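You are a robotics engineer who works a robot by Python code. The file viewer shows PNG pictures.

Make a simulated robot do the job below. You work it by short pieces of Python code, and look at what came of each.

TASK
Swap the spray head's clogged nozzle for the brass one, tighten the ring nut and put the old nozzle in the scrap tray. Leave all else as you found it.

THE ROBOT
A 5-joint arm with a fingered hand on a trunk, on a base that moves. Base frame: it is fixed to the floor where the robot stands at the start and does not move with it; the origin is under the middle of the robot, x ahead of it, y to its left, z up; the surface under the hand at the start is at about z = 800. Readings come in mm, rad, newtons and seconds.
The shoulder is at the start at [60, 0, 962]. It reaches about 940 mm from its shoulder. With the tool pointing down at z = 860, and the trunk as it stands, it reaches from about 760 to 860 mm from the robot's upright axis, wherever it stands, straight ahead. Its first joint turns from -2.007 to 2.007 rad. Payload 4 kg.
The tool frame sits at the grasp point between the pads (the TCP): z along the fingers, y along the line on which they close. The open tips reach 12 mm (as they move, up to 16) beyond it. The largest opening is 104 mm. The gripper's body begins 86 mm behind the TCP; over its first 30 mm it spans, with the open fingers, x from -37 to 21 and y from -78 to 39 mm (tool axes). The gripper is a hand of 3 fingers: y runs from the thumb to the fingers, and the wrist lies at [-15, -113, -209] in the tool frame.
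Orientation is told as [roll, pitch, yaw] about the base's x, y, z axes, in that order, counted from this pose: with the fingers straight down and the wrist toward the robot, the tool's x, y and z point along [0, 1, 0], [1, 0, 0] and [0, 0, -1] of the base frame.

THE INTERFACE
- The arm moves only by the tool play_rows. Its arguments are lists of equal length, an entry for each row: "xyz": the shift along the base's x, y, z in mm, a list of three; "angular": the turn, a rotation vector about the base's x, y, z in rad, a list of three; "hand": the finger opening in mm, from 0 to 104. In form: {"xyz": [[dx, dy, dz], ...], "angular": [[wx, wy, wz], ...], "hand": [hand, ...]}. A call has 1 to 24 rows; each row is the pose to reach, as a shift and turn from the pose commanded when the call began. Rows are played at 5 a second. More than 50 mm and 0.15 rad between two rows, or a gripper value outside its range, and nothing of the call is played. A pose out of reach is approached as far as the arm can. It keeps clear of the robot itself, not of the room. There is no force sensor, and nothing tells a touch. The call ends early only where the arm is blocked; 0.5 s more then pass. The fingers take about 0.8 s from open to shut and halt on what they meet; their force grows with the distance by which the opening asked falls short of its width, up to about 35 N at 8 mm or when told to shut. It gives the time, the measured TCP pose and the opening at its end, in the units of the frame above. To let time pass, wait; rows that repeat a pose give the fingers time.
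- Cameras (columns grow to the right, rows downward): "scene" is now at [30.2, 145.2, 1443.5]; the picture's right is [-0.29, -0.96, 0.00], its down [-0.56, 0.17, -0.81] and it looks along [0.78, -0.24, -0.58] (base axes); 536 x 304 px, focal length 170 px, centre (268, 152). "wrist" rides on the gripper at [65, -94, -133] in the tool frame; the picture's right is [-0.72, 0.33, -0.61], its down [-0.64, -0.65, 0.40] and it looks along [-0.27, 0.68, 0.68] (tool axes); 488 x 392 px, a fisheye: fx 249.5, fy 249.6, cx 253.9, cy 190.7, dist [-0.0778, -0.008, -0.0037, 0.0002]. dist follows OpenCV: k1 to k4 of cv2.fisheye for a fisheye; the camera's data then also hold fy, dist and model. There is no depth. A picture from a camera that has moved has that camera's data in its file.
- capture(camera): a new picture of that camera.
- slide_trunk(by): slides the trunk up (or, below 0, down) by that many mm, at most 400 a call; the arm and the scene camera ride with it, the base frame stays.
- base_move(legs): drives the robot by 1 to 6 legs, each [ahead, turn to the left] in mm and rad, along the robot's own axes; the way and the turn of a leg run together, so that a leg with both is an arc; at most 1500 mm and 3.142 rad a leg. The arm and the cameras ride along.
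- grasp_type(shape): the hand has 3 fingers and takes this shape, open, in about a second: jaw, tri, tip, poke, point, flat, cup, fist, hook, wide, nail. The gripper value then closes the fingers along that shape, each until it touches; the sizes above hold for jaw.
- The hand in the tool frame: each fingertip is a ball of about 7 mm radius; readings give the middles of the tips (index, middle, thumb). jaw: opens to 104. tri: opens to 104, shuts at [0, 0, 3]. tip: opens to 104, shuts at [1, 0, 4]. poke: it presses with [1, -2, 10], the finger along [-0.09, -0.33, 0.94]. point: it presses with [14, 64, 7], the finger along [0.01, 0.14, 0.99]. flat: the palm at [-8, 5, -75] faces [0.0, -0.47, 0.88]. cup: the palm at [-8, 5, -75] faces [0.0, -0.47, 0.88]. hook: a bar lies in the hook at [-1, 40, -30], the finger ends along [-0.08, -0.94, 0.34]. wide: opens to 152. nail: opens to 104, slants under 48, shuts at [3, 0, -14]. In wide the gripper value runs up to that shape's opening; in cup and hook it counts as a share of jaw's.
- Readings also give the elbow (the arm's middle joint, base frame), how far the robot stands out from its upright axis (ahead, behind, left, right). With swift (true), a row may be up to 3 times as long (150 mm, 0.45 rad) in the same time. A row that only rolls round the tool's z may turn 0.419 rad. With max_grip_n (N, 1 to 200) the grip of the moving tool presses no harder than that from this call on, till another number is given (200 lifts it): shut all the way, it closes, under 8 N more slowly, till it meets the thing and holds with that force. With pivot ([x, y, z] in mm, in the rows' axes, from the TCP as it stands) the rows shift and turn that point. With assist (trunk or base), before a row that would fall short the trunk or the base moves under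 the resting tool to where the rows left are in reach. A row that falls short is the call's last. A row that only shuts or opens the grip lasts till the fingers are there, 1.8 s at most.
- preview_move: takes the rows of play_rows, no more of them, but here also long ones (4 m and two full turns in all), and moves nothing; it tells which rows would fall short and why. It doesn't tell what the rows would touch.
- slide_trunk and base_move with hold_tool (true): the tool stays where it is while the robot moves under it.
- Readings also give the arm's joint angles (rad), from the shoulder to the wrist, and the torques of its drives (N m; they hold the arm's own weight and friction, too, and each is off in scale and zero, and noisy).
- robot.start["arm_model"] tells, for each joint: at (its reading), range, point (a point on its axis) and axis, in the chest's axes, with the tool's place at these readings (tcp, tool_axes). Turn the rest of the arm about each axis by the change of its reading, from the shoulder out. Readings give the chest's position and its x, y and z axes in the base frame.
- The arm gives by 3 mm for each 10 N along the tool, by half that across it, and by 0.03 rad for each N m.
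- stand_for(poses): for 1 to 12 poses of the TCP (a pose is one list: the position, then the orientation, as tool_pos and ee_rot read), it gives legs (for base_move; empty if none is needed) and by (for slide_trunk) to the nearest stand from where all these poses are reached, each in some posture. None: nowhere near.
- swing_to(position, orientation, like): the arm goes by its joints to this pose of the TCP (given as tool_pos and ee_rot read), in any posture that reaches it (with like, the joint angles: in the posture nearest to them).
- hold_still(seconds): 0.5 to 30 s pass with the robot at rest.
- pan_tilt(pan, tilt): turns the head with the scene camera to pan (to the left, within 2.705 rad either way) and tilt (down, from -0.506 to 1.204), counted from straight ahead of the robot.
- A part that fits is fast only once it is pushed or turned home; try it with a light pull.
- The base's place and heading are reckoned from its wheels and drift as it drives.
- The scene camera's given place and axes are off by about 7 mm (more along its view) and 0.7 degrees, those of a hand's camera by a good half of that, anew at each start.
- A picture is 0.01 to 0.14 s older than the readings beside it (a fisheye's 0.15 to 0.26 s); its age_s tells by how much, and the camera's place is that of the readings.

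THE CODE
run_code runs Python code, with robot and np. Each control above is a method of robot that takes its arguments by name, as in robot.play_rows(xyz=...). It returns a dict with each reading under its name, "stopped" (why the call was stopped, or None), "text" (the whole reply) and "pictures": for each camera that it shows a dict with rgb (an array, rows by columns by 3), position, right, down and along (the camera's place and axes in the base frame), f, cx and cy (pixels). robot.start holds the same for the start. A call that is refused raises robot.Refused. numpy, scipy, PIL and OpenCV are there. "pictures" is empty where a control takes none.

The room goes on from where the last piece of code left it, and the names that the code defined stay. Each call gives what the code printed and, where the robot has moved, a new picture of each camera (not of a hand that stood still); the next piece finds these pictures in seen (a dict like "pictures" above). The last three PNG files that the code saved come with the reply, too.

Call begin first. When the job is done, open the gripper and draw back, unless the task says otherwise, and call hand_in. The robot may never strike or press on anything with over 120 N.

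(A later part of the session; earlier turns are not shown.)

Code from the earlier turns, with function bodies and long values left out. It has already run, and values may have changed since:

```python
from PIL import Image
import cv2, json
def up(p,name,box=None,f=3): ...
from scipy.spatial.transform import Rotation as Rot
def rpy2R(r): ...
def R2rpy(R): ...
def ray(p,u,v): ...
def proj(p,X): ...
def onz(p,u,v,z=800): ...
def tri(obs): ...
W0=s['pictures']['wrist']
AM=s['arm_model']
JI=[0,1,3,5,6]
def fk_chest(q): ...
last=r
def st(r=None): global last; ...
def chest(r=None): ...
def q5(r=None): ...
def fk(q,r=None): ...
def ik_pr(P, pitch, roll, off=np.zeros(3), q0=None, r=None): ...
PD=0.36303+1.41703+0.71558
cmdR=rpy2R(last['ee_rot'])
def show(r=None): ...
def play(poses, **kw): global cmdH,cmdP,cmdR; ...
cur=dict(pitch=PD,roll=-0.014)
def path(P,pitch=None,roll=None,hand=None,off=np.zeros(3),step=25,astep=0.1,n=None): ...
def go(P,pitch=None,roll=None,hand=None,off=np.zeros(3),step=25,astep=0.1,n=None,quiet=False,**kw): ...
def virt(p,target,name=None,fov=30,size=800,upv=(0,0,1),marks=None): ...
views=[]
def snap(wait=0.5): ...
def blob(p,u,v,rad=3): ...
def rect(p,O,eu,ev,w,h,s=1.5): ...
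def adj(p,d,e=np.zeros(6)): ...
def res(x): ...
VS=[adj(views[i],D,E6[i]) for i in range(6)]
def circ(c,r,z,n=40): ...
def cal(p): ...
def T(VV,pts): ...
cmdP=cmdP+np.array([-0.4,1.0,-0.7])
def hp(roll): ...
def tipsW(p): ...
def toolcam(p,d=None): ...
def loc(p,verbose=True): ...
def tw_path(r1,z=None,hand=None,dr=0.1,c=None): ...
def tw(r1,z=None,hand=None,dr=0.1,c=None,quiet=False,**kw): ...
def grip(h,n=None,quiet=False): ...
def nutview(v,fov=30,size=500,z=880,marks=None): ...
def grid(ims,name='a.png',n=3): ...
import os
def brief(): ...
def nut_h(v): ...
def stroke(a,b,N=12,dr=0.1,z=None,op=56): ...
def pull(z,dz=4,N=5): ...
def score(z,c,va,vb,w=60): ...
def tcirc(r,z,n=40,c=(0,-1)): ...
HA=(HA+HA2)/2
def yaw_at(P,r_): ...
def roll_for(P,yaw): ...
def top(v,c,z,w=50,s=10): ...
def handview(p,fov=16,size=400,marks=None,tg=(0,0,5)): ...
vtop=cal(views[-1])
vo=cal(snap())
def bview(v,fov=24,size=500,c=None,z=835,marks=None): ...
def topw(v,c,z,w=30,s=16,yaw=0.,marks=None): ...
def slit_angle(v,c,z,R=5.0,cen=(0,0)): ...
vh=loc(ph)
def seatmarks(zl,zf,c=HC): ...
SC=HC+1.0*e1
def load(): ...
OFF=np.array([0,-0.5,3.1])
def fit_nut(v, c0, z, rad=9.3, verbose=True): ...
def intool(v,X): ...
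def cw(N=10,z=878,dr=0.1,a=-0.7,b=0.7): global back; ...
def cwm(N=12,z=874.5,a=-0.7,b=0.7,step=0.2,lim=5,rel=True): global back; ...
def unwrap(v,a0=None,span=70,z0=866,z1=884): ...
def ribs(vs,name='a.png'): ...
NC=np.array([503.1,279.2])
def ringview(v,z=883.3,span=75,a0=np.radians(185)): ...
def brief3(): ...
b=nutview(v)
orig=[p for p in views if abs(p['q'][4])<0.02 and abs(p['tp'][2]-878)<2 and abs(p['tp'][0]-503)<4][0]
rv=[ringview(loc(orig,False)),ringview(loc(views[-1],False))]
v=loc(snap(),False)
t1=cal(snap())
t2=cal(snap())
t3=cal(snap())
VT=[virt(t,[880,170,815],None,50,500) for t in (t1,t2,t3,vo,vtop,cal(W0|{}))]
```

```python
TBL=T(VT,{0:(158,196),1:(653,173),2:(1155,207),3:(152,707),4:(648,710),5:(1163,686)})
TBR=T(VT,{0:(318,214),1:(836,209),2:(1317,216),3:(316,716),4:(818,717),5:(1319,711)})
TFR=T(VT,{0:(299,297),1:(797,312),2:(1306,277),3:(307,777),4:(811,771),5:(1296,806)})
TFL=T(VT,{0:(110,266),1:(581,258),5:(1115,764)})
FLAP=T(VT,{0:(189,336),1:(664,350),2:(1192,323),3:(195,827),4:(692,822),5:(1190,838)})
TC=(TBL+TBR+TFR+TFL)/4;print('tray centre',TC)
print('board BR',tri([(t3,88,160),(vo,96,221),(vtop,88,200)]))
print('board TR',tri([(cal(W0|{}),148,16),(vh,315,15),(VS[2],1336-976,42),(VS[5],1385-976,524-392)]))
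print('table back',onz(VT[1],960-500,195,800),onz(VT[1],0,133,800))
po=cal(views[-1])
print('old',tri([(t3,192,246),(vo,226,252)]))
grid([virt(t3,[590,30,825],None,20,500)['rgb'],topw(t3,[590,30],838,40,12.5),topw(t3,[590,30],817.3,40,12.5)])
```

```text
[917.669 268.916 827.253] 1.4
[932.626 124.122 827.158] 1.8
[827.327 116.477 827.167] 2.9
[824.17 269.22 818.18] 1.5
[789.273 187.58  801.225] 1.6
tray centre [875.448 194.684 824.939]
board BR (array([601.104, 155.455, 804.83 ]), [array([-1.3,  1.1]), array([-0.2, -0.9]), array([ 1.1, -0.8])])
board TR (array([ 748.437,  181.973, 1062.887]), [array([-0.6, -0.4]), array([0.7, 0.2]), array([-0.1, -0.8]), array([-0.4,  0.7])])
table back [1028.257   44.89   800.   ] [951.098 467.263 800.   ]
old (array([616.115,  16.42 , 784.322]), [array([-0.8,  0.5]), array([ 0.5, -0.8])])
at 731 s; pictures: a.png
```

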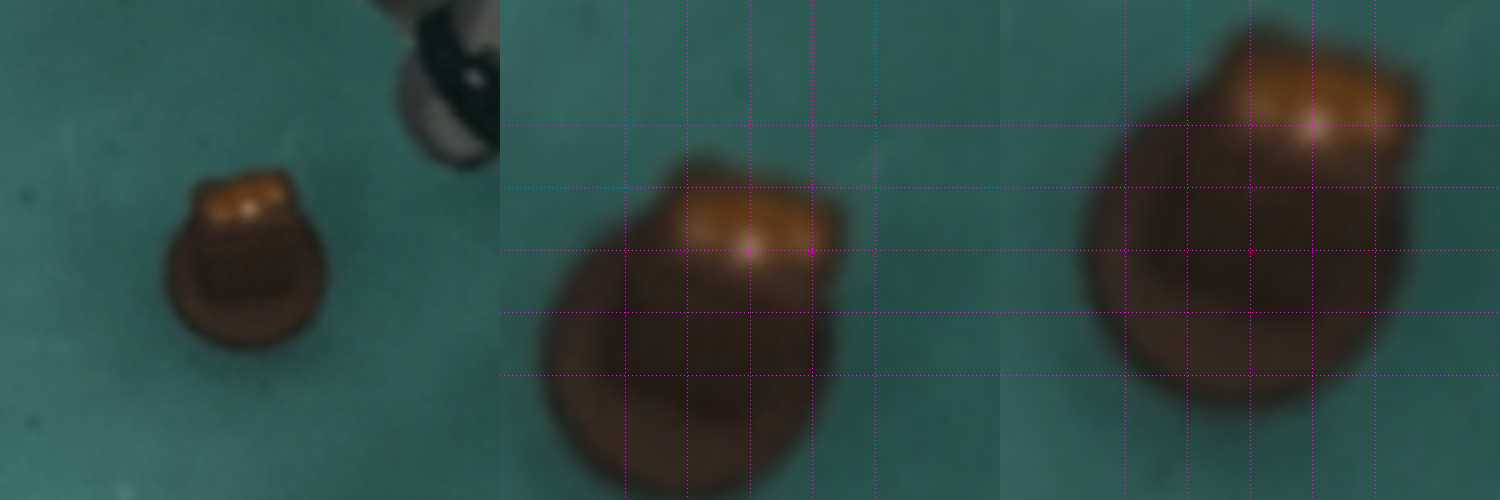

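```python
bBR=np.array([601,155.5,805.]);bTR=np.array([748.4,182,1063.]);bu=np.array([-np.sin(HA),np.cos(HA),0]);bv=(bTR-bBR)/np.linalg.norm(bTR-bBR);bL=np.linalg.norm(bTR-bBR)
def d_board(X):
    r=X-bBR;a=np.clip(r@bu,0,415);b=np.clip(r@bv,0,bL)
    return np.linalg.norm(r-a[:,None]*bu-b[:,None]*bv,axis=1)
def fake(x,y,th,z): 
    c,s_=np.cos(th),np.sin(th);return {'chest position':[x,y,z],'chest axes':[[c,s_,0],[-s_,c,0],[0,0,1]]}
def joints_w(q,r):
    c,C=chest(r);R=np.eye(3);t=np.zeros(3);out=[]
    for j,qq in zip(JI,q):
        ax=np.array(AM['axis'][j]);ax=ax/np.linalg.norm(ax);pt=np.array(AM['point'][j])
        out.append(c+C@(R@pt+t))
        Rj=Rot.from_rotvec(ax*(qq-AM['at'][j])).as_matrix();t=R@(pt-Rj@pt)+t;R=R@Rj
    return out
def clear(q,r):
    p,R=fk(q,r);J=joints_w(q,r);L=np.linspace(0,1,15)[:,None]
    fore=J[2]+(J[3]-J[2])*L;hand=J[3]+(p+R@np.array([0,0,-60.])-J[3])*L
    cam=(p+R@np.array([65,-94,-133.]))[None]
    return np.round([np.min(d_board(fore)-(60-20*L[:,0])),np.min(d_board(hand)-50),np.min(d_board(cam)-25),cam[0,2]-825,J[3][2]-845])
DP=np.array([878,160,832.])
for (x,y) in [(0,0),(43,-250),(60,-350),(90,-300),(150,-420),(230,-430)]:
    th=np.arctan2(DP[1]-y,DP[0]-x)
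    for z in (962,):
        for dp,r_ in [(0,0),(-0.3,0),(-0.5,0),(-0.3,-0.5),(-0.5,-0.5),(-0.7,0)]:
            r=fake(x,y,th,z);q,p,R,e,ok=ik_pr(DP,PD+dp,r_,OFF,np.array([0,0.9,0.8,0.7,0]),r)
            if e<0.5 and ok: print((x,y),z,dp,r_,q,clear(q,r))
r=robot.pan_tilt(pan=-0.5,tilt=1.2);st(r)
c=robot.capture(camera='scene')['pictures']['scene'];up(c,'a.png',None,2.5)
```

```text
(0, 0) 962 -0.3 0 [0.018 1.076 0.852 0.268 0.   ] [ 18.   6.  35. 109. 156.]
(0, 0) 962 -0.5 0 [ 0.018  1.007  1.096 -0.107  0.   ] [ 19.   6.  34.  82. 119.]
(0, 0) 962 -0.3 -0.5 [-0.006  1.081  0.836  0.279 -0.5  ] [  2. -10.  31.  83. 159.]
(0, 0) 962 -0.5 -0.5 [-0.006  1.008  1.087 -0.099 -0.5  ] [  5. -10.  36.  52. 121.]
(0, 0) 962 -0.7 0 [ 0.018  1.009  1.227 -0.441  0.   ] [18.  5. 39. 51. 77.]
(43, -250) 962 -0.5 0 [0.017 1.163 0.791 0.041 0.   ] [ 71.  53.  27.  82. 119.]
(43, -250) 962 -0.5 -0.5 [-0.005  1.166  0.779  0.051 -0.5  ] [ 57.  37.  36.  52. 121.]
(43, -250) 962 -0.7 0 [ 0.017  1.135  0.975 -0.314  0.   ] [77. 58. 33. 51. 77.]
(60, -350) 962 -0.7 0 [ 0.017  1.301  0.645 -0.15   0.   ] [98. 75. 41. 51. 77.]
(90, -300) 962 -0.3 0 [0.018 1.19  0.633 0.373 0.   ] [ 75.  59.  29. 109. 156.]
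(90, -300) 962 -0.5 0 [ 0.018  1.082  0.95  -0.036  0.   ] [ 85.  64.  31.  82. 119.]
(90, -300) 962 -0.3 -0.5 [-0.006  1.2    0.608  0.388 -0.5  ] [ 59.  42.  36.  83. 159.]
(90, -300) 962 -0.5 -0.5 [-0.006  1.083  0.94  -0.028 -0.5  ] [ 70.  49.  43.  52. 121.]
(90, -300) 962 -0.7 0 [ 0.018  1.071  1.102 -0.378  0.   ] [92. 70. 38. 51. 77.]
(150, -420) 962 -0.5 0 [0.017 1.166 0.786 0.044 0.   ] [111.  85.  47.  82. 119.]
(150, -420) 962 -0.5 -0.5 [-0.005  1.169  0.773  0.053 -0.5  ] [ 96.  70.  62.  52. 121.]
(150, -420) 962 -0.7 0 [ 0.017  1.137  0.97  -0.312  0.   ] [121.  93.  55.  51.  77.]
(230, -430) 962 -0.3 0 [0.018 1.006 0.986 0.204 0.   ] [107.  86.  48. 109. 156.]
(230, -430) 962 -0.5 0 [ 0.018  0.954  1.198 -0.157  0.   ] [122.  94.  55.  82. 119.]
(230, -430) 962 -0.3 -0.5 [-0.006  1.01   0.972  0.214 -0.5  ] [ 92.  70.  63.  83. 159.]
(230, -430) 962 -0.5 -0.5 [-0.006  0.954  1.191 -0.15  -0.5  ] [108.  79.  72.  52. 121.]
(230, -430) 962 -0.7 0 [ 0.018  0.964  1.318 -0.487  0.   ] [134. 102.  64.  51.  77.]
at 732 s; pictures: scene, wrist, a.png
```

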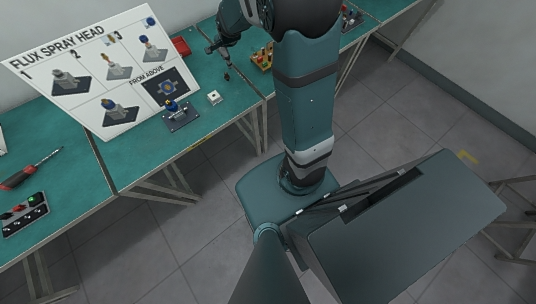

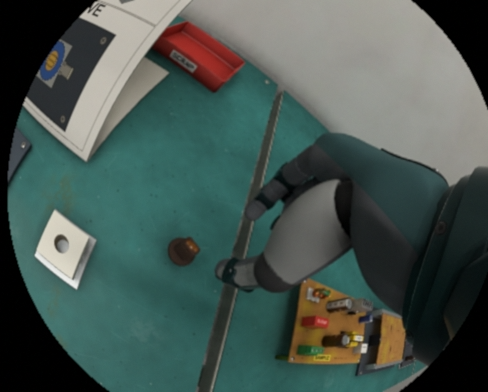

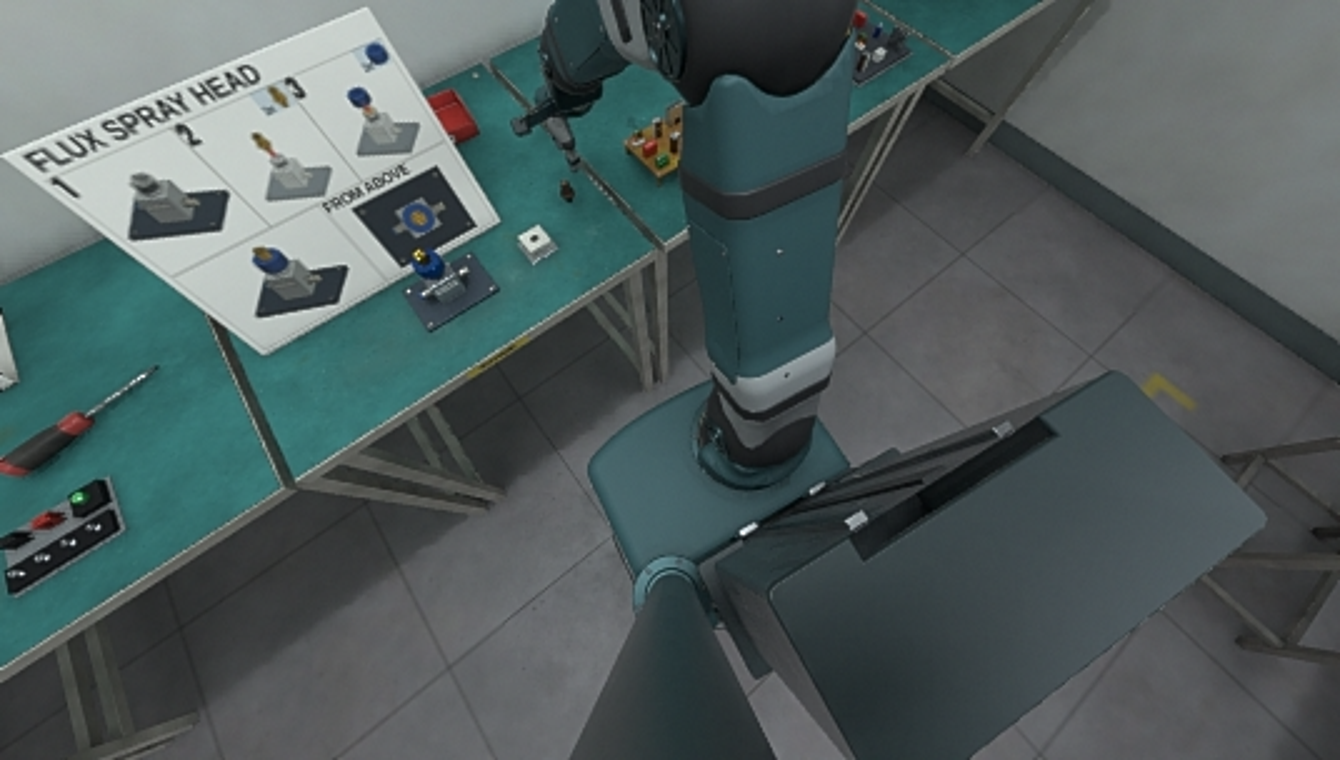

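```python
for uv in [(496,256),(488,184),(258,154),(462,152)]: print(uv,onz(c,*uv,0))
st(robot.pan_tilt(pan=-1.6,tilt=0.9));c2=robot.capture(camera='scene')['pictures']['scene']
im=c2['rgb'].copy()
for cc in [(0,0),(40,-160),(80,-320)]:
    for m in proj(c2,np.array(circ(cc,366,0,60))): cv2.circle(im,(int(m[0]),int(m[1])),1,(255,0,255),-1)
up(im,'a.png',None,2.5)
st(robot.pan_tilt(pan=0.1,tilt=0.75))
OFF=np.array([0,-0.4,3.5])
OP2=np.array([590,30.3])
ro=roll_for([590,30,830],np.radians(-14));print(ro)
go([OP2[0],OP2[1],875],off=OFF,roll=ro,pitch=hp(ro),hand=38,step=10,quiet=True)
go([OP2[0],OP2[1],830],off=OFF,step=6,quiet=True);brief()
p=snap();v=cal(p);print(tipsW(v))
virt(v,[590,30,825],'b.png',25,600,marks=circ(OP2,13.2,817.3)+tipsW(v).tolist());
```

```text
(496, 256) [-1004.343 -1162.06      0.   ]
(488, 184) [ -642.322 -1569.582     0.   ]
(258, 154) [496.843 -30.669   0.   ]
(462, 152) [ -348.15  -1620.048     0.   ]
0.3173718450194818
roll 0.32 w 38.3 idx [ 0.  25.7  3.8] th [  0.  -27.4   3. ] tq [-0.31, -12.91, -6.51, -0.88, 0.23] ep [-0.9  0.1 -0.8] er [-2.  3. -0.] 
[[614.609  24.008 828.921]
 [581.73   12.828 876.641]
 [563.046  36.685 829.812]]
at 740 s; pictures: scene, wrist, a.png, b.png
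```

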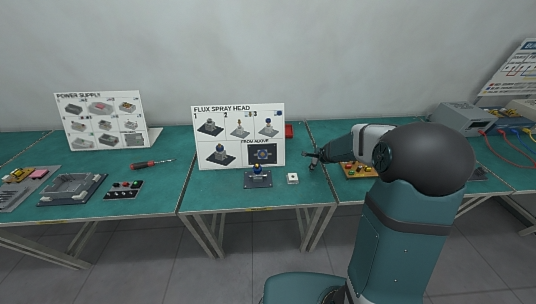

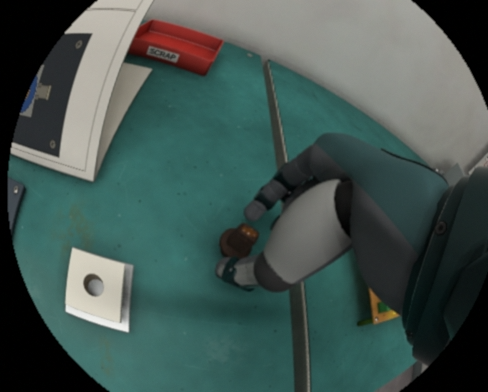

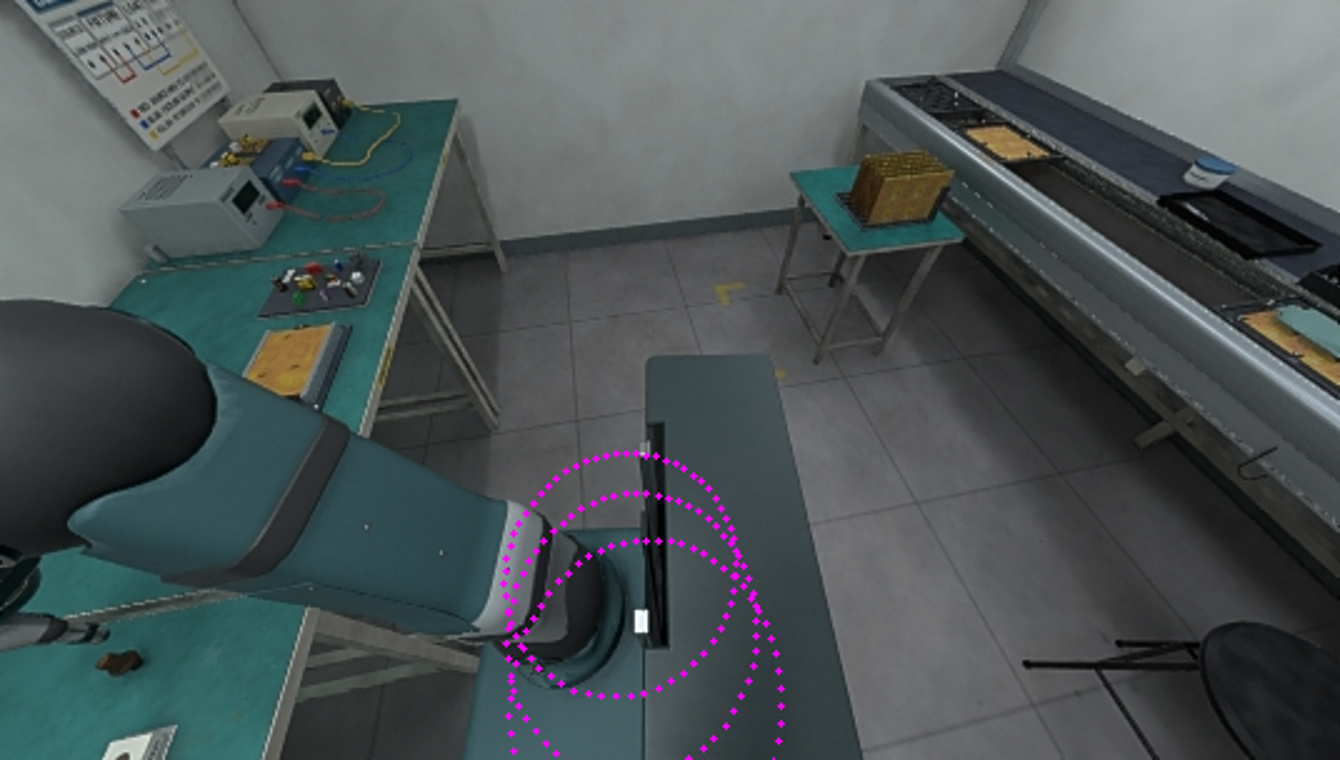

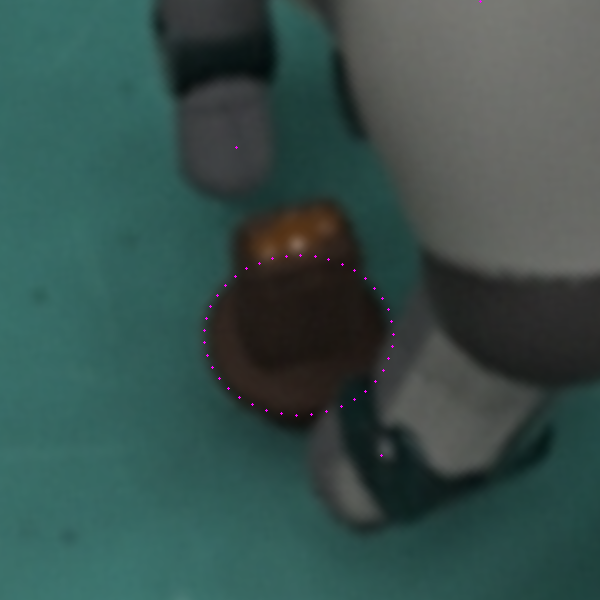

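```python
grip(20,quiet=True);grip(0,9,quiet=True);brief()
ims=[handview(snap(),18,400)]
go([OP2[0],OP2[1],870],off=OFF,step=8,quiet=True);brief();ims.append(handview(snap(),18,400))
go([560,20,980],off=OFF,step=20,quiet=True)
go([440,0,1020],off=OFF,roll=0,pitch=PD-0.3,step=20,quiet=True);brief();ims.append(handview(snap(),18,400))
grid(ims);print(last['stands out'],last['robot x, y, heading'],onz(c2,410,265,0))
```

```text
roll 0.32 w 14.3 idx [2.1 9.9 3.2] th [  0.4 -13.2   2.2] tq [-0.33, -12.14, -6.28, -0.56, 0.19] ep [-0.7 -0.  -0.3] er [ 0.  1. -0.] 
roll 0.32 w 12.3 idx [2.1 9.9 3.2] th [  0.2 -11.8   1.9] tq [-0.18, -12.42, -7.84, -0.79, 0.2] ep [-1.8  0.7 -1.1] er [-2.  2. -0.] 
Traceback (most recent call last):
  File "code62", line 6, in <module>
    go([440,0,1020],off=OFF,roll=0,pitch=PD-0.3,step=20,quiet=True);brief();ims.append(handview(snap(),18,400))
    ~~^^^^^^^^^^^^^^^^^^^^^^^^^^^^^^^^^^^^^^^^^^^^^^^^^^^^^^^^^^^^^
  File "code4", line 34, in go
    out,pitch,roll=path(P,pitch,roll,hand,off,step,astep,n)
                   ~~~~^^^^^^^^^^^^^^^^^^^^^^^^^^^^^^^^^^^^
  File "code4", line 30, in path
    assert e<0.5 and ok,(i,q,e,ok)
           ^^^^^^^^^^^^
AssertionError: (5, array([ 0.031, -0.364,  2.331,  0.307,  0.091]), np.float64(3.640025638671057e-13), False)
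at 746 s; pictures: scene, wrist
```

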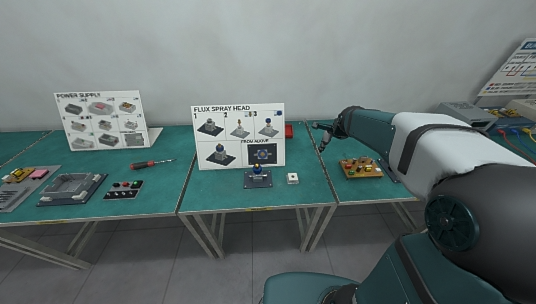

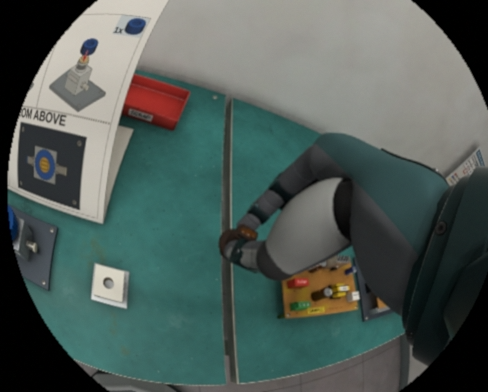

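```python
go([500,0,1020],off=OFF,roll=0,pitch=PD,step=20,quiet=True);brief();ims.append(handview(snap(),18,400))
c0,C0=chest();relP=C0.T@(cmdP-c0);relR=C0.T@cmdR
st(robot.base_move(legs=[[0,-1.33],[330,0],[0,1.53]]));print(last['text'])
c1_,C1=chest();cmdP=c1_+C1@relP;cmdR=C1@relR;show()
p=snap();ims.append(handview(p,18,400));grid(ims,n=4)
```

```text
roll 0.00 w 12.3 idx [2.1 9.9 3.2] th [  0.2 -11.8   1.9] tq [-1.08, -6.09, -8.96, -0.78, 0.22] ep [-1.2  0.9 -0.2] er [ 0.  1. -1.] 
time: 756.5
tool_pos: [570.2, -212.8, 1022.9]
ee_rot: [-0.004, -0.004, 0.172]
width: 10.9
shape: tip
fingertips: [[2.3, 9.0, 2.8], [-9.7, -2.0, -57.6], [1.0, -12.0, 2.2]]
joint angles: [0.033, -0.18, 0.0, 2.056, 0.0, 0.616, -0.005]
joint torques: [-0.05, -6.21, -0.65, -8.78, -0.14, -0.94, 0.21]
elbow: [116.6, -307.4, 1301.9]
trunk travel left (down, up): [-475.0, 515.0]
robot x, y, heading: [81.8, -312.7, 0.201]
stands out: [543.0, 286.0, 326.0, 326.0]
chest position: [80.8, -313.0, 961.9]
chest axes: [[0.9799, 0.1993, 0.0], [-0.1993, 0.9799, -0.0002], [0.0, 0.0002, 1.0]]
head pan, tilt: [0.098, 0.75]
t 756.5 pos [570.2, -212.8, 1022.9] rot [-0.004, -0.004, 0.172] w 10.9 q [ 0.033 -0.18   2.056  0.616 -0.005] tq [-0.05, -6.21, -8.78, -0.94, 0.21] tips [[2.3, 9.0, 2.8], [-9.7, -2.0, -57.6], [1.0, -12.0, 2.2]] stopped None
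   err pos [-1.044  0.457 -0.3  ] rot [-0.003 -0.005  0.005] chest [80.8, -313.0, 961.9]
at 757 s; pictures: scene, wrist, a.png
```

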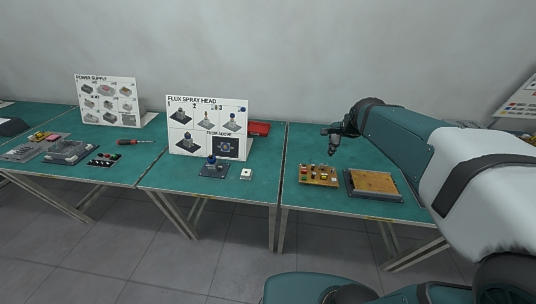

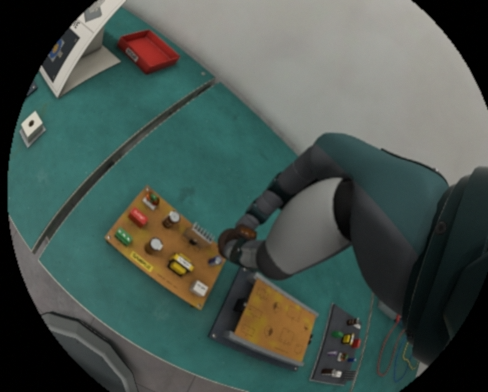

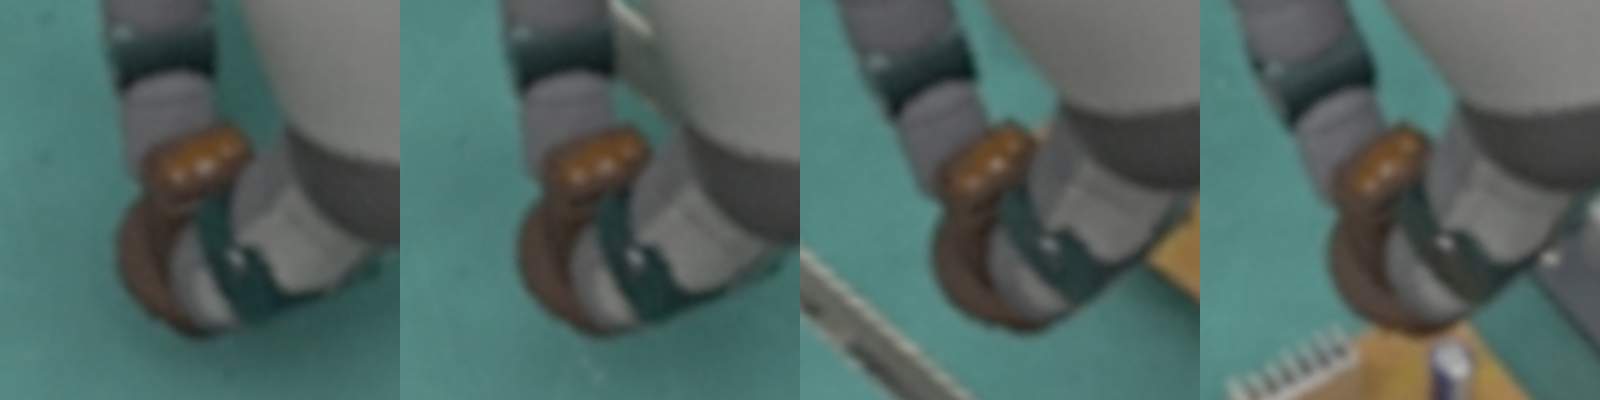

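```python
go([700,-60,960],off=OFF,pitch=PD-0.4,step=20,quiet=True);brief();u1=cal(snap())
go([800,20,900],off=OFF,pitch=PD-0.5,step=15,quiet=True);brief();u2=cal(snap())
TFL2=TFR+TBL-TBR
mk=[TBL,TBR,TFR,TFL2,FLAP,bBR,bTR]
VU=[]
ims=[]
for u in (u1,u2):
    V=virt(u,[860,180,815],None,60,700);VU.append(V);im=V['rgb'].copy()
    for m in proj(V,np.array(mk)): cv2.circle(im,(int(m[0]),int(m[1])),3,(0,255,255),-1)
    ims.append(im)
grid(ims,n=2);print(clear(q5(),last))
```

```text
roll 0.00 w 10.9 idx [2.3 9.  2.8] th [  1.  -12.    2.2] tq [-0.9, -12.58, -7.91, -1.22, 0.27] ep [ 0.  -0.7 -1.5] er [-8. -5.  2.] 
roll 0.00 w 11.0 idx [2.3 9.  2.8] th [  1.7 -11.7   2.4] tq [-0.48, -18.75, -8.51, -1.21, 0.26] ep [-1.3 -0.5 -1.8] er [-7. -4.  3.] 
[227. 132. 135. 148. 186.]
at 763 s; pictures: scene, wrist, a.png
```

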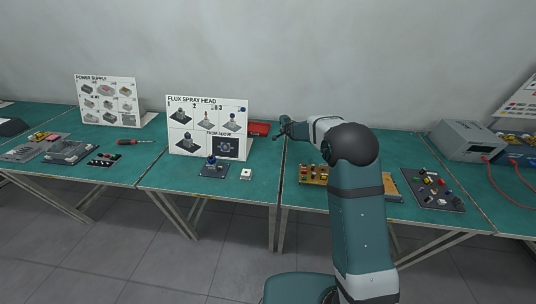

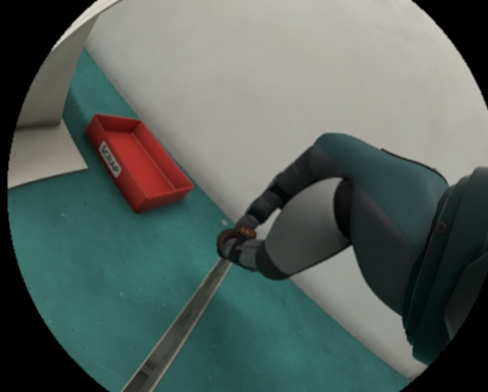

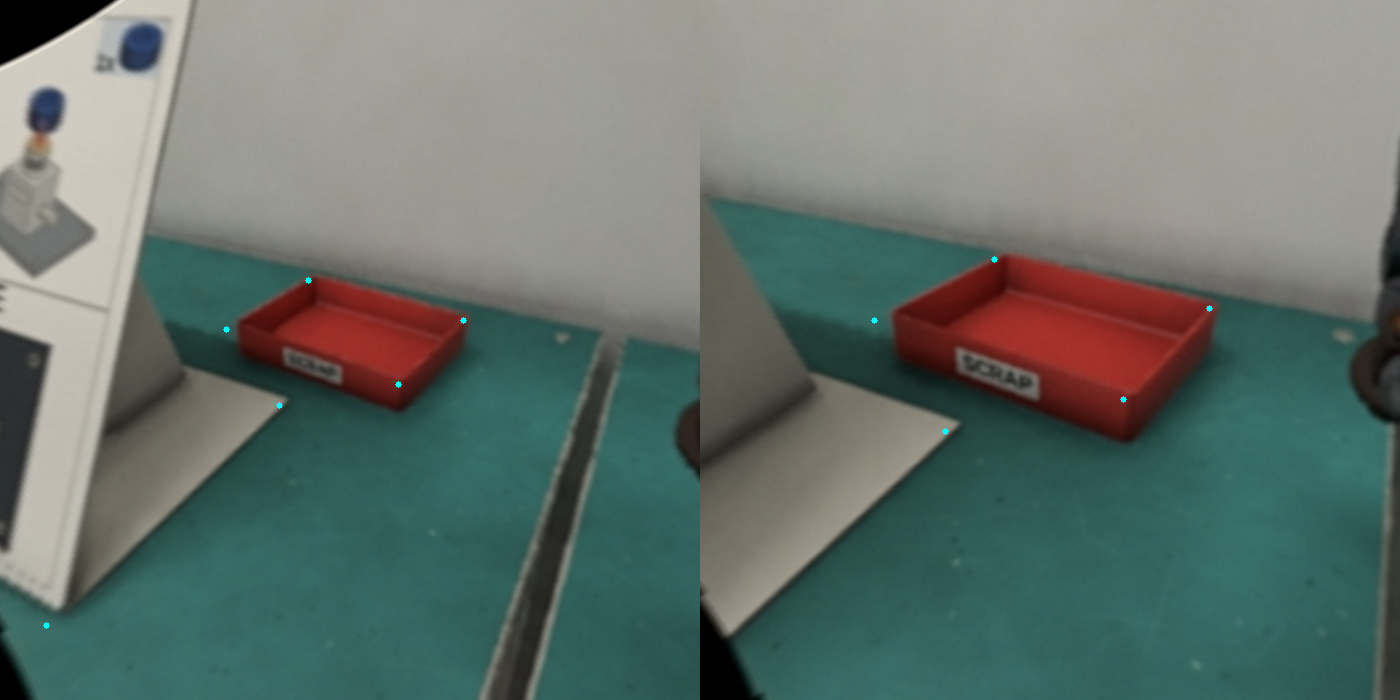

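```python
tc_=[onz(VU[1],u-700,v,827) for u,v in [(1006,255),(1217,305),(1130,394),(893,313)]];print(np.array(tc_))
sh=onz(VU[0],66,611,803)-bBR;print(sh, onz(VU[1],959-700,424,801.2)-FLAP)
sh[2]=0;bBR=bBR+sh;bTR=bTR+sh
mid=(tc_[1]+tc_[2])/2;DP=mid+(tc_[0]-tc_[1])/np.linalg.norm(tc_[0]-tc_[1])*42;print(DP)
for dp in (-0.5,-0.6,-0.7):
  for z in (880,850,828):
    q,p,R,e,ok=ik_pr(np.array([DP[0]-6,DP[1]-3,z]),PD+dp,0,OFF);print(dp,z,q,round(e,1),ok,clear(q,last))
```

```text
[[929.102 268.391 827.   ]
 [939.895 122.841 827.   ]
 [832.86  116.689 827.   ]
 [824.651 260.506 827.   ]]
[ 9.719  1.327 -2.   ] [ 7.867 -0.866 -0.025]
[883.272 161.65  827.   ]
-0.5 880 [-0.341  1.094  0.786  0.116  0.   ] 0.0 True [ 95.  56.  14. 130. 167.]
-0.5 850 [-0.341  1.13   0.802  0.064  0.   ] 0.0 True [ 92.  62.  21. 100. 137.]
-0.5 828 [-0.341  1.162  0.805  0.029  0.   ] 0.0 True [ 91.  67.  28.  78. 115.]
-0.6 880 [-0.341  1.06   0.91  -0.074  0.   ] 0.0 True [ 99.  59.  17. 115. 147.]
-0.6 850 [-0.341  1.103  0.915 -0.123  0.   ] 0.0 True [ 97.  65.  24.  85. 117.]
-0.6 828 [-0.341  1.138  0.912 -0.155  0.   ] 0.0 True [95. 69. 32. 63. 95.]
-0.7 880 [-0.341  1.05   0.995 -0.249  0.   ] 0.0 True [102.  61.  20.  99. 125.]
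-0.7 850 [-0.341  1.098  0.992 -0.294  0.   ] 0.0 True [100.  68.  28.  69.  95.]
-0.7 828 [-0.341  1.136  0.984 -0.324  0.   ] 0.0 True [99. 73. 36. 47. 73.]
at 763 s; pictures: none, as the robot has not moved
```

```python
for dp,r_ in ((-0.35,-0.4),(-0.4,-0.4),(-0.4,-0.6),(-0.5,-0.4)):
  for z in (868,830):
    q,p,R,e,ok=ik_pr(np.array([880,153,z]),PD+dp,r_,OFF);print(dp,r_,z,q,round(e,1),ok,clear(q,last))
go([840,60,872],off=OFF,pitch=PD-0.4,roll=-0.4,step=12,quiet=True);brief();print(clear(q5(),last))
go([865,115,870],off=OFF,step=10,quiet=True);brief();print(clear(q5(),last))
u=cal(snap())
virt(u,[880,160,825],'a.png',60,800,marks=tc_);
c=robot.capture(camera='scene')['pictures']['scene'];virt(c,[800,120,900],'b.png',35,800);
```

```text
-0.35 -0.4 868 [-0.352  1.257  0.417  0.471 -0.4  ] 0.0 True [ 79.  47.  26. 117. 186.]
-0.35 -0.4 830 [-0.352  1.278  0.485  0.383 -0.4  ] 0.0 True [ 76.  54.  36.  79. 148.]
-0.4 -0.4 868 [-0.352  1.18   0.592  0.324 -0.4  ] 0.0 True [ 82.  48.  28. 110. 177.]
-0.4 -0.4 830 [-0.352  1.219  0.625  0.252 -0.4  ] 0.0 True [ 79.  55.  38.  72. 139.]
-0.4 -0.6 868 [-0.361  1.177  0.601  0.318 -0.6  ] 0.0 True [ 77.  42.  36.  99. 177.]
-0.4 -0.6 830 [-0.361  1.216  0.633  0.247 -0.6  ] 0.0 True [ 73.  49.  46.  61. 139.]
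-0.5 -0.4 868 [-0.352  1.108  0.786  0.102 -0.4  ] 0.0 True [ 88.  51.  31.  94. 158.]
-0.5 -0.4 830 [-0.352  1.158  0.798  0.039 -0.4  ] 0.0 True [ 84.  58.  42.  56. 120.]
roll -0.40 w 11.5 idx [0.6 8.8 3.3] th [ -0.3 -12.6   1.5] tq [-0.19, -21.11, -8.58, -1.27, 0.27] ep [ 0.6 -0.8  0.1] er [-1. -7.  5.] 
[168. 102.  99. 113. 181.]
roll -0.40 w 11.5 idx [0.6 8.8 3.3] th [ -0.3 -12.6   1.5] tq [-0.26, -22.64, -8.59, -1.21, 0.26] ep [-1.9 -1.5 -1.4] er [-3. -5.  3.] 
[117.  70.  54. 111. 178.]
at 767 s; pictures: scene, wrist, a.png, b.png
```

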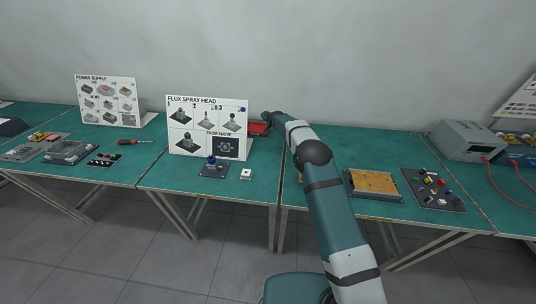

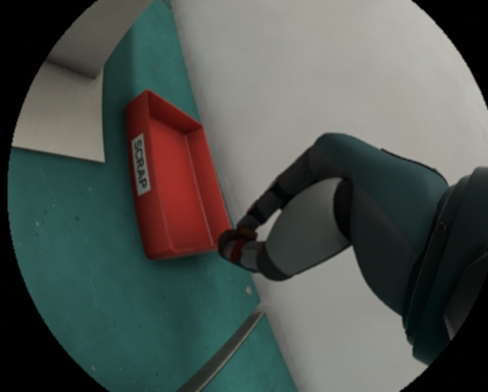

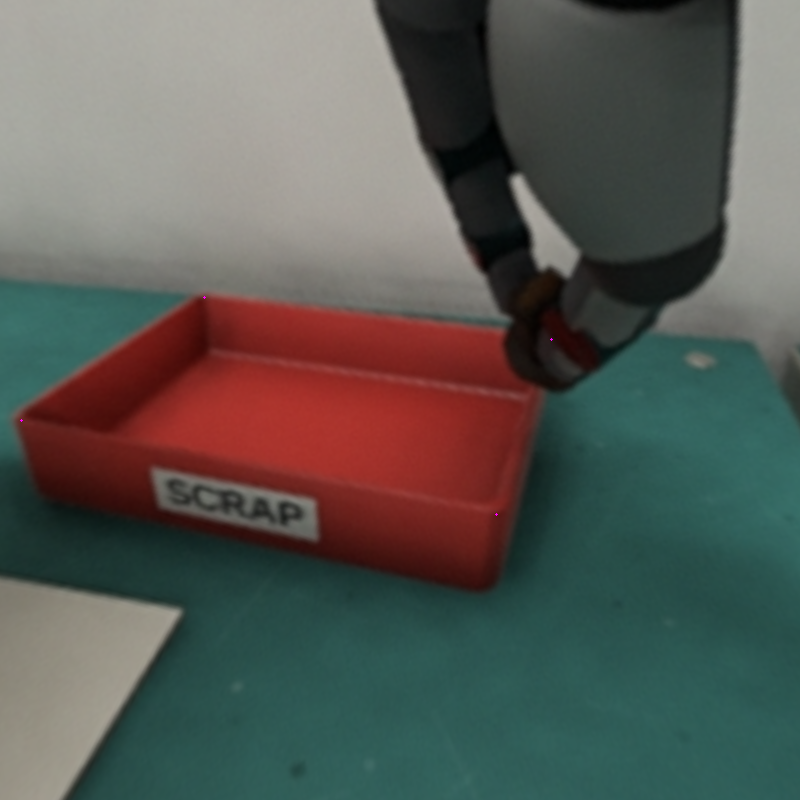

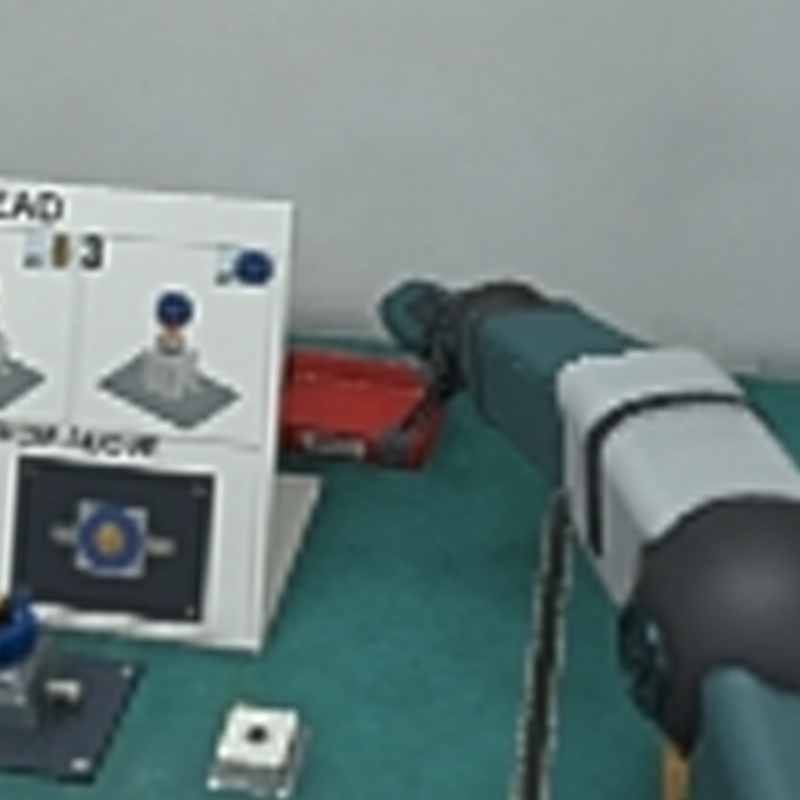

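```python
_,_,Rg,_,_=ik_pr(np.array([590,30,830.]),hp(ro),ro,OFF,r=fake(0,0,0,962));nt=Rg.T@np.array([0,0,-1.]);print('stem dir',cmdR@nt)
DPp=np.array([880,161.])
go([DPp[0],DPp[1],866],off=OFF,step=8,quiet=True);brief();print(clear(q5(),last))
go([DPp[0],DPp[1],842],off=OFF,step=5,quiet=True);brief()
log=[]
for z in np.arange(839,820,-1.5):
    go([DPp[0],DPp[1],z],off=OFF,n=1,quiet=True);print(z,'load %.1f'%load(),end=' ');brief();log.append(load())
    if len(log)>2 and log[-1]-np.median(log[:-1])>1.6: break
u=cal(snap());virt(u,[880,160,815],'a.png',45,800,marks=tc_);
```

```text
stem dir [ 0.588 -0.133 -0.798]
roll -0.40 w 11.5 idx [0.6 8.8 3.3] th [ -0.3 -12.6   1.5] tq [-0.38, -23.89, -9.48, -1.06, 0.27] ep [ 0.2 -0.4 -0.4] er [-4. -6.  4.] 
[ 74.  42.  23. 106. 173.]
roll -0.40 w 11.5 idx [0.6 8.8 3.3] th [ -0.3 -12.6   1.5] tq [-0.24, -24.71, -9.31, -1.13, 0.25] ep [-0.7  0.3 -1. ] er [-4. -6.  4.] 
839.0 load -32.7 roll -0.40 w 11.5 idx [0.6 8.8 3.3] th [ -0.3 -12.6   1.5] tq [-0.52, -23.86, -8.82, -1.29, 0.22] ep [-1.   1.5 -0.6] er [-4. -6.  4.] 
837.5 load -33.9 roll -0.40 w 11.5 idx [0.6 8.8 3.3] th [ -0.3 -12.6   1.5] tq [-0.63, -24.27, -9.61, -1.24, 0.25] ep [-0.7 -0.  -1.7] er [-4. -6.  4.] 
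836.0 load -32.9 roll -0.40 w 11.5 idx [0.6 8.8 3.3] th [ -0.3 -12.6   1.5] tq [-0.76, -23.75, -9.17, -1.07, 0.28] ep [-0.5  0.4 -0.7] er [-4. -6.  4.] 
834.5 load -33.0 roll -0.40 w 11.5 idx [0.6 8.8 3.3] th [ -0.3 -12.6   1.5] tq [-0.53, -23.94, -9.06, -1.24, 0.22] ep [-1.7  0.2 -1. ] er [-4. -6.  4.] 
833.0 load -32.8 roll -0.40 w 11.5 idx [0.6 8.8 3.3] th [ -0.3 -12.6   1.5] tq [-0.8, -23.95, -8.82, -1.26, 0.26] ep [ 1.4 -0.8 -0.7] er [-4. -6.  4.] 
831.5 load -31.8 roll -0.40 w 11.5 idx [1.  7.7 3. ] th [ -0.3 -12.6   1.5] tq [-0.35, -23.55, -8.29, -1.03, 0.25] ep [-0.4  1.6  0.4] er [-1. -9.  5.] 
830.0 load -29.6 roll -0.40 w 11.5 idx [1.  7.7 3. ] th [ -0.3 -12.6   1.5] tq [-0.35, -22.04, -7.57, -0.59, 0.25] ep [-0.8 -0.6 -0.3] er [-1. -9.  5.]
at 775 s; pictures: scene, wrist, a.png
```

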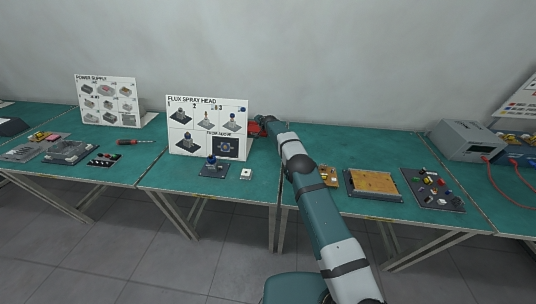

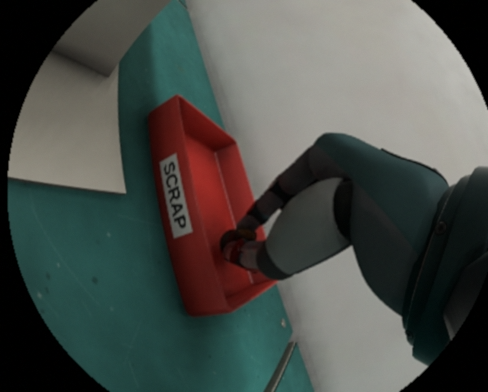

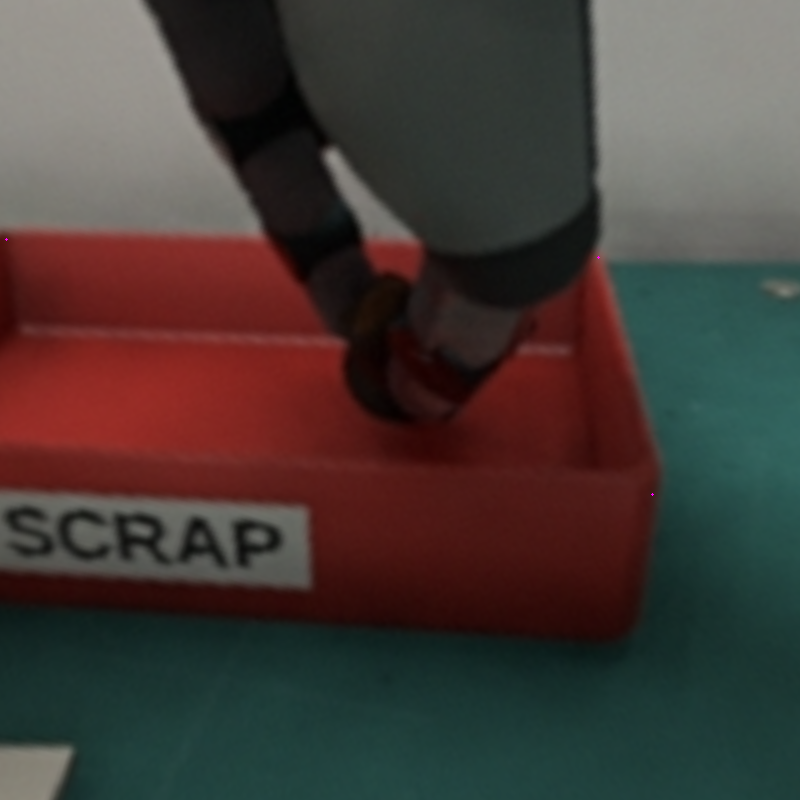

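```python
go([DPp[0],DPp[1],832],off=OFF,n=1,quiet=True)
play([(cmdP,cmdR,h) for h in (14,19,25,32,40)]);brief()
u=cal(snap(1.0));a=virt(u,[880,160,815],None,45,600)['rgb']
go([DPp[0],DPp[1]-4,862],off=OFF,step=5,quiet=True);brief()
u=cal(snap());b=virt(u,[880,160,815],None,45,600)['rgb']
grid([(255*(x/255.)**0.7).astype(np.uint8) for x in (a,b)],n=2)
```

```text
roll -0.40 w 37.1 idx [ 0.  27.   3.9] th [  0.  -27.3   3.2] tq [-0.43, -23.85, -8.71, -1.02, 0.22] ep [-0.8 -0.6 -1. ] er [-2. -5.  7.] 
roll -0.40 w 37.1 idx [ 0.  27.   3.9] th [  0.  -27.3   3.2] tq [-0.62, -24.03, -8.66, -1.05, 0.24] ep [ 1.  -0.5 -0.7] er [-4. -9.  4.]
at 781 s; pictures: scene, wrist, a.png
```

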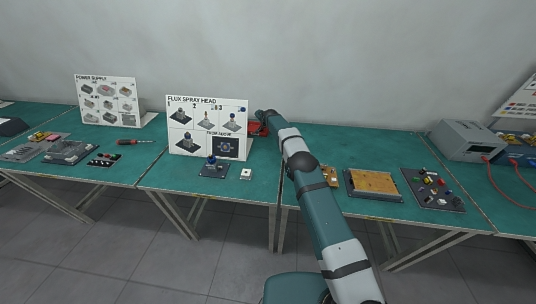

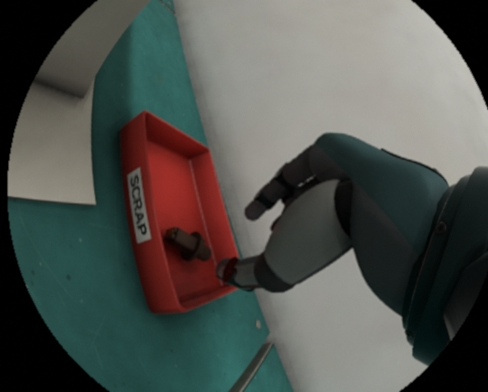

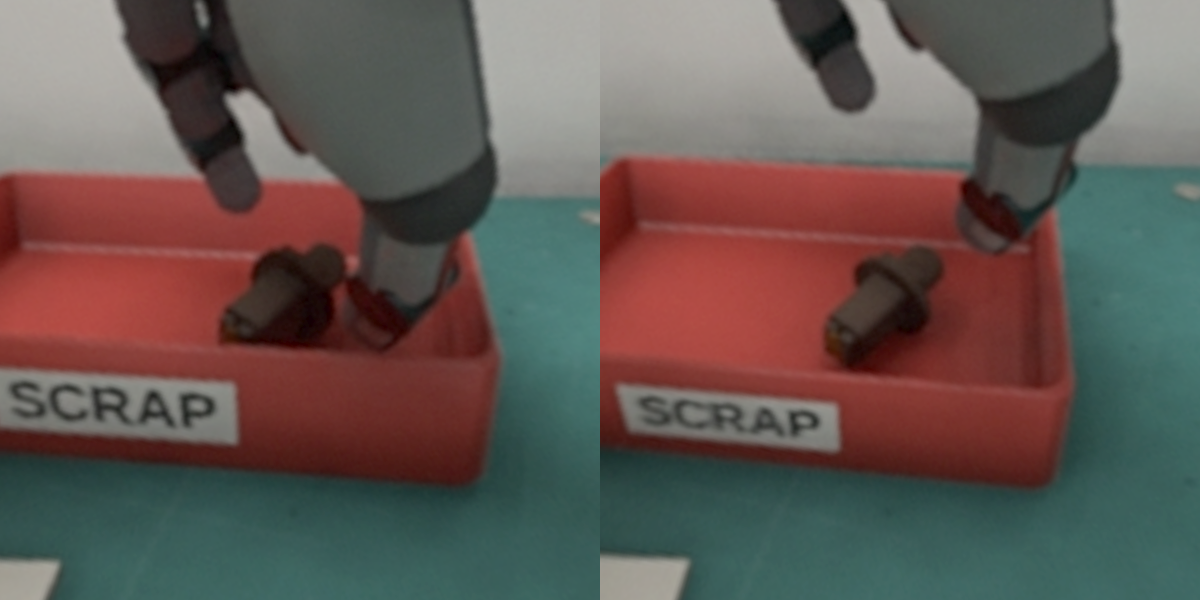

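```python
go([868,120,876],off=OFF,step=8,quiet=True)
go([840,50,885],off=OFF,step=12,quiet=True)
go([790,10,930],off=OFF,roll=0,pitch=PD-0.3,step=15,quiet=True);ut=cal(snap())
go([680,-60,970],off=OFF,pitch=PD,step=20,quiet=True)
go([540,-20,970],off=OFF,step=25,quiet=True)
go([505,200,950],off=OFF,hand=104,step=20,quiet=True);print(clear(q5(),last));uh=cal(snap())
a=virt(ut,[880,190,815],None,45,600)['rgb'];b=virt(uh,[512,281,865],None,36,600)['rgb']
grid([a,b],n=2)
go([500,20,1020],off=OFF,step=25,quiet=True);show()
c=robot.capture(camera='scene')['pictures']['scene'];virt(c,[620,260,860],'b.png',50,900);
```

```text
[287. 137. 297. 260. 317.]
t 795.5 pos [498.5, 17.9, 1023.2] rot [-0.002, -0.005, 0.704] w 99.4 q [-0.497 -0.058  1.936  0.613 -0.005] tq [0.07, -7.46, -8.68, -0.61, 0.16] tips [[0.5, 57.7, 2.5], [-8.8, -3.9, -48.2], [0.6, -58.6, 1.6]] stopped None
   err pos [-1.806 -2.357 -0.3  ] rot [ 0.002 -0.005  0.007] chest [80.7, -313.1, 961.9]
at 796 s; pictures: scene, wrist, a.png, b.png
```

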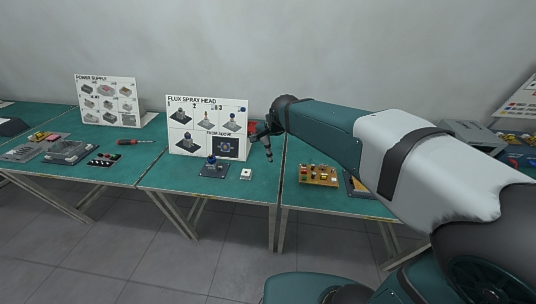

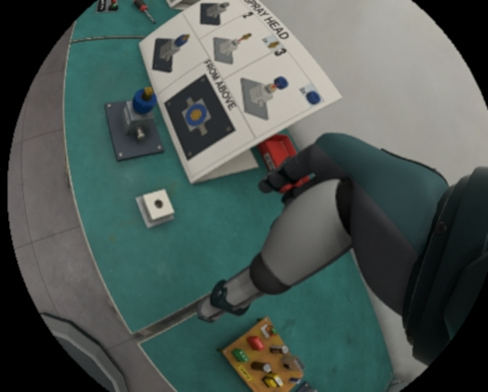

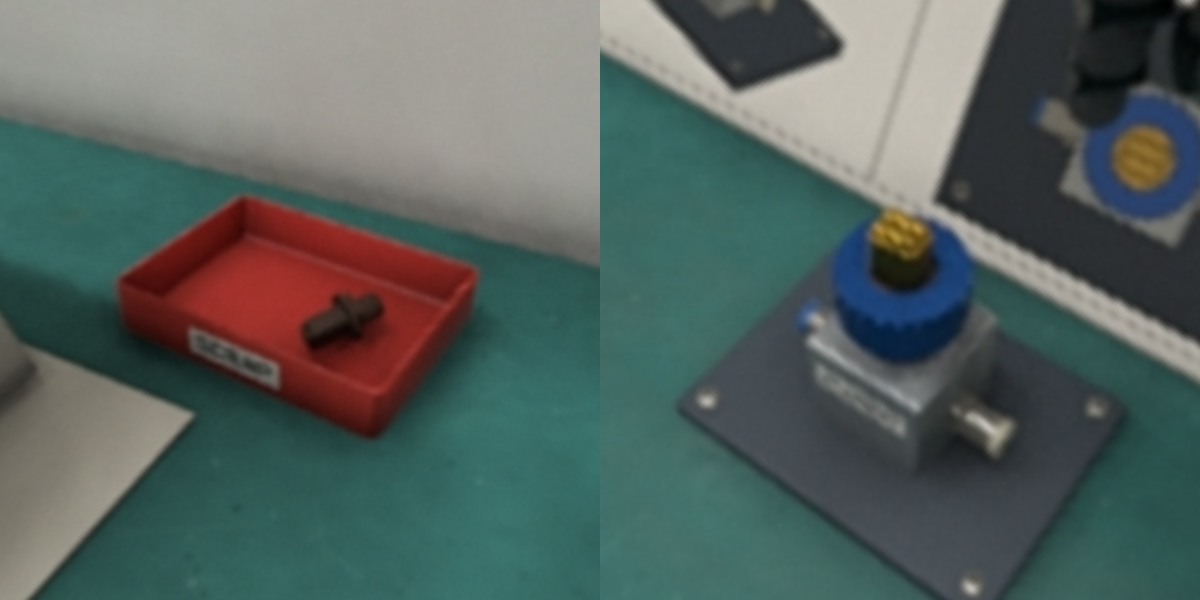

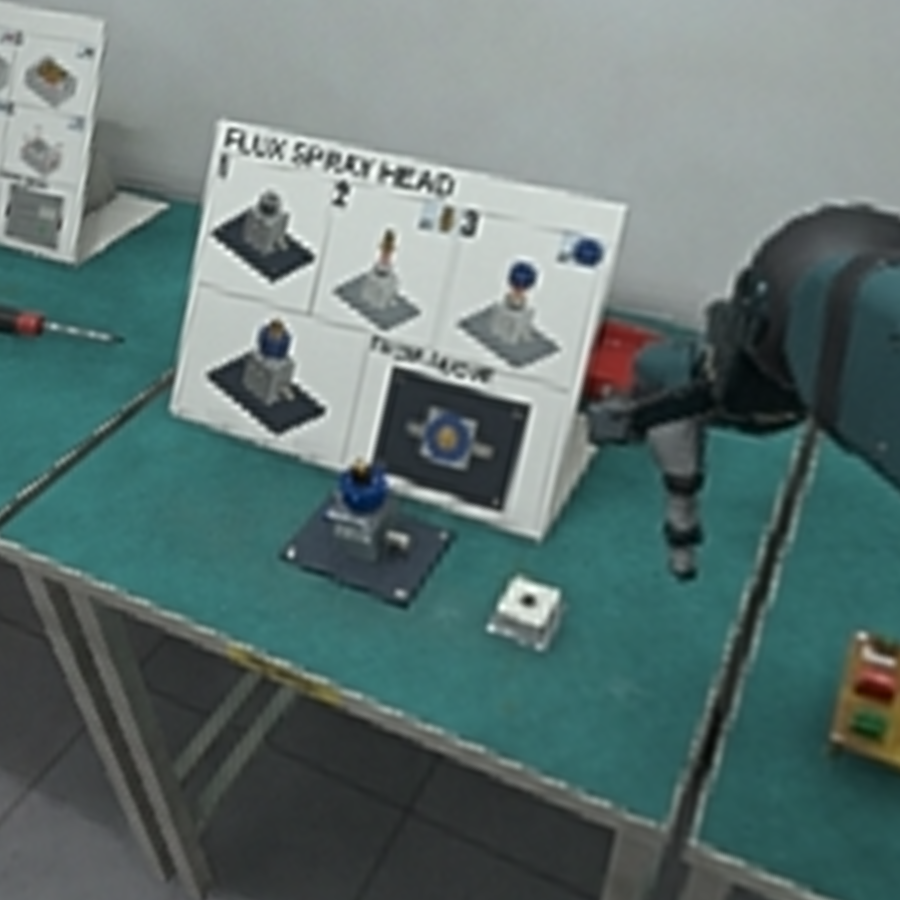

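Request:
hand_in()

```text
Handed in.
```

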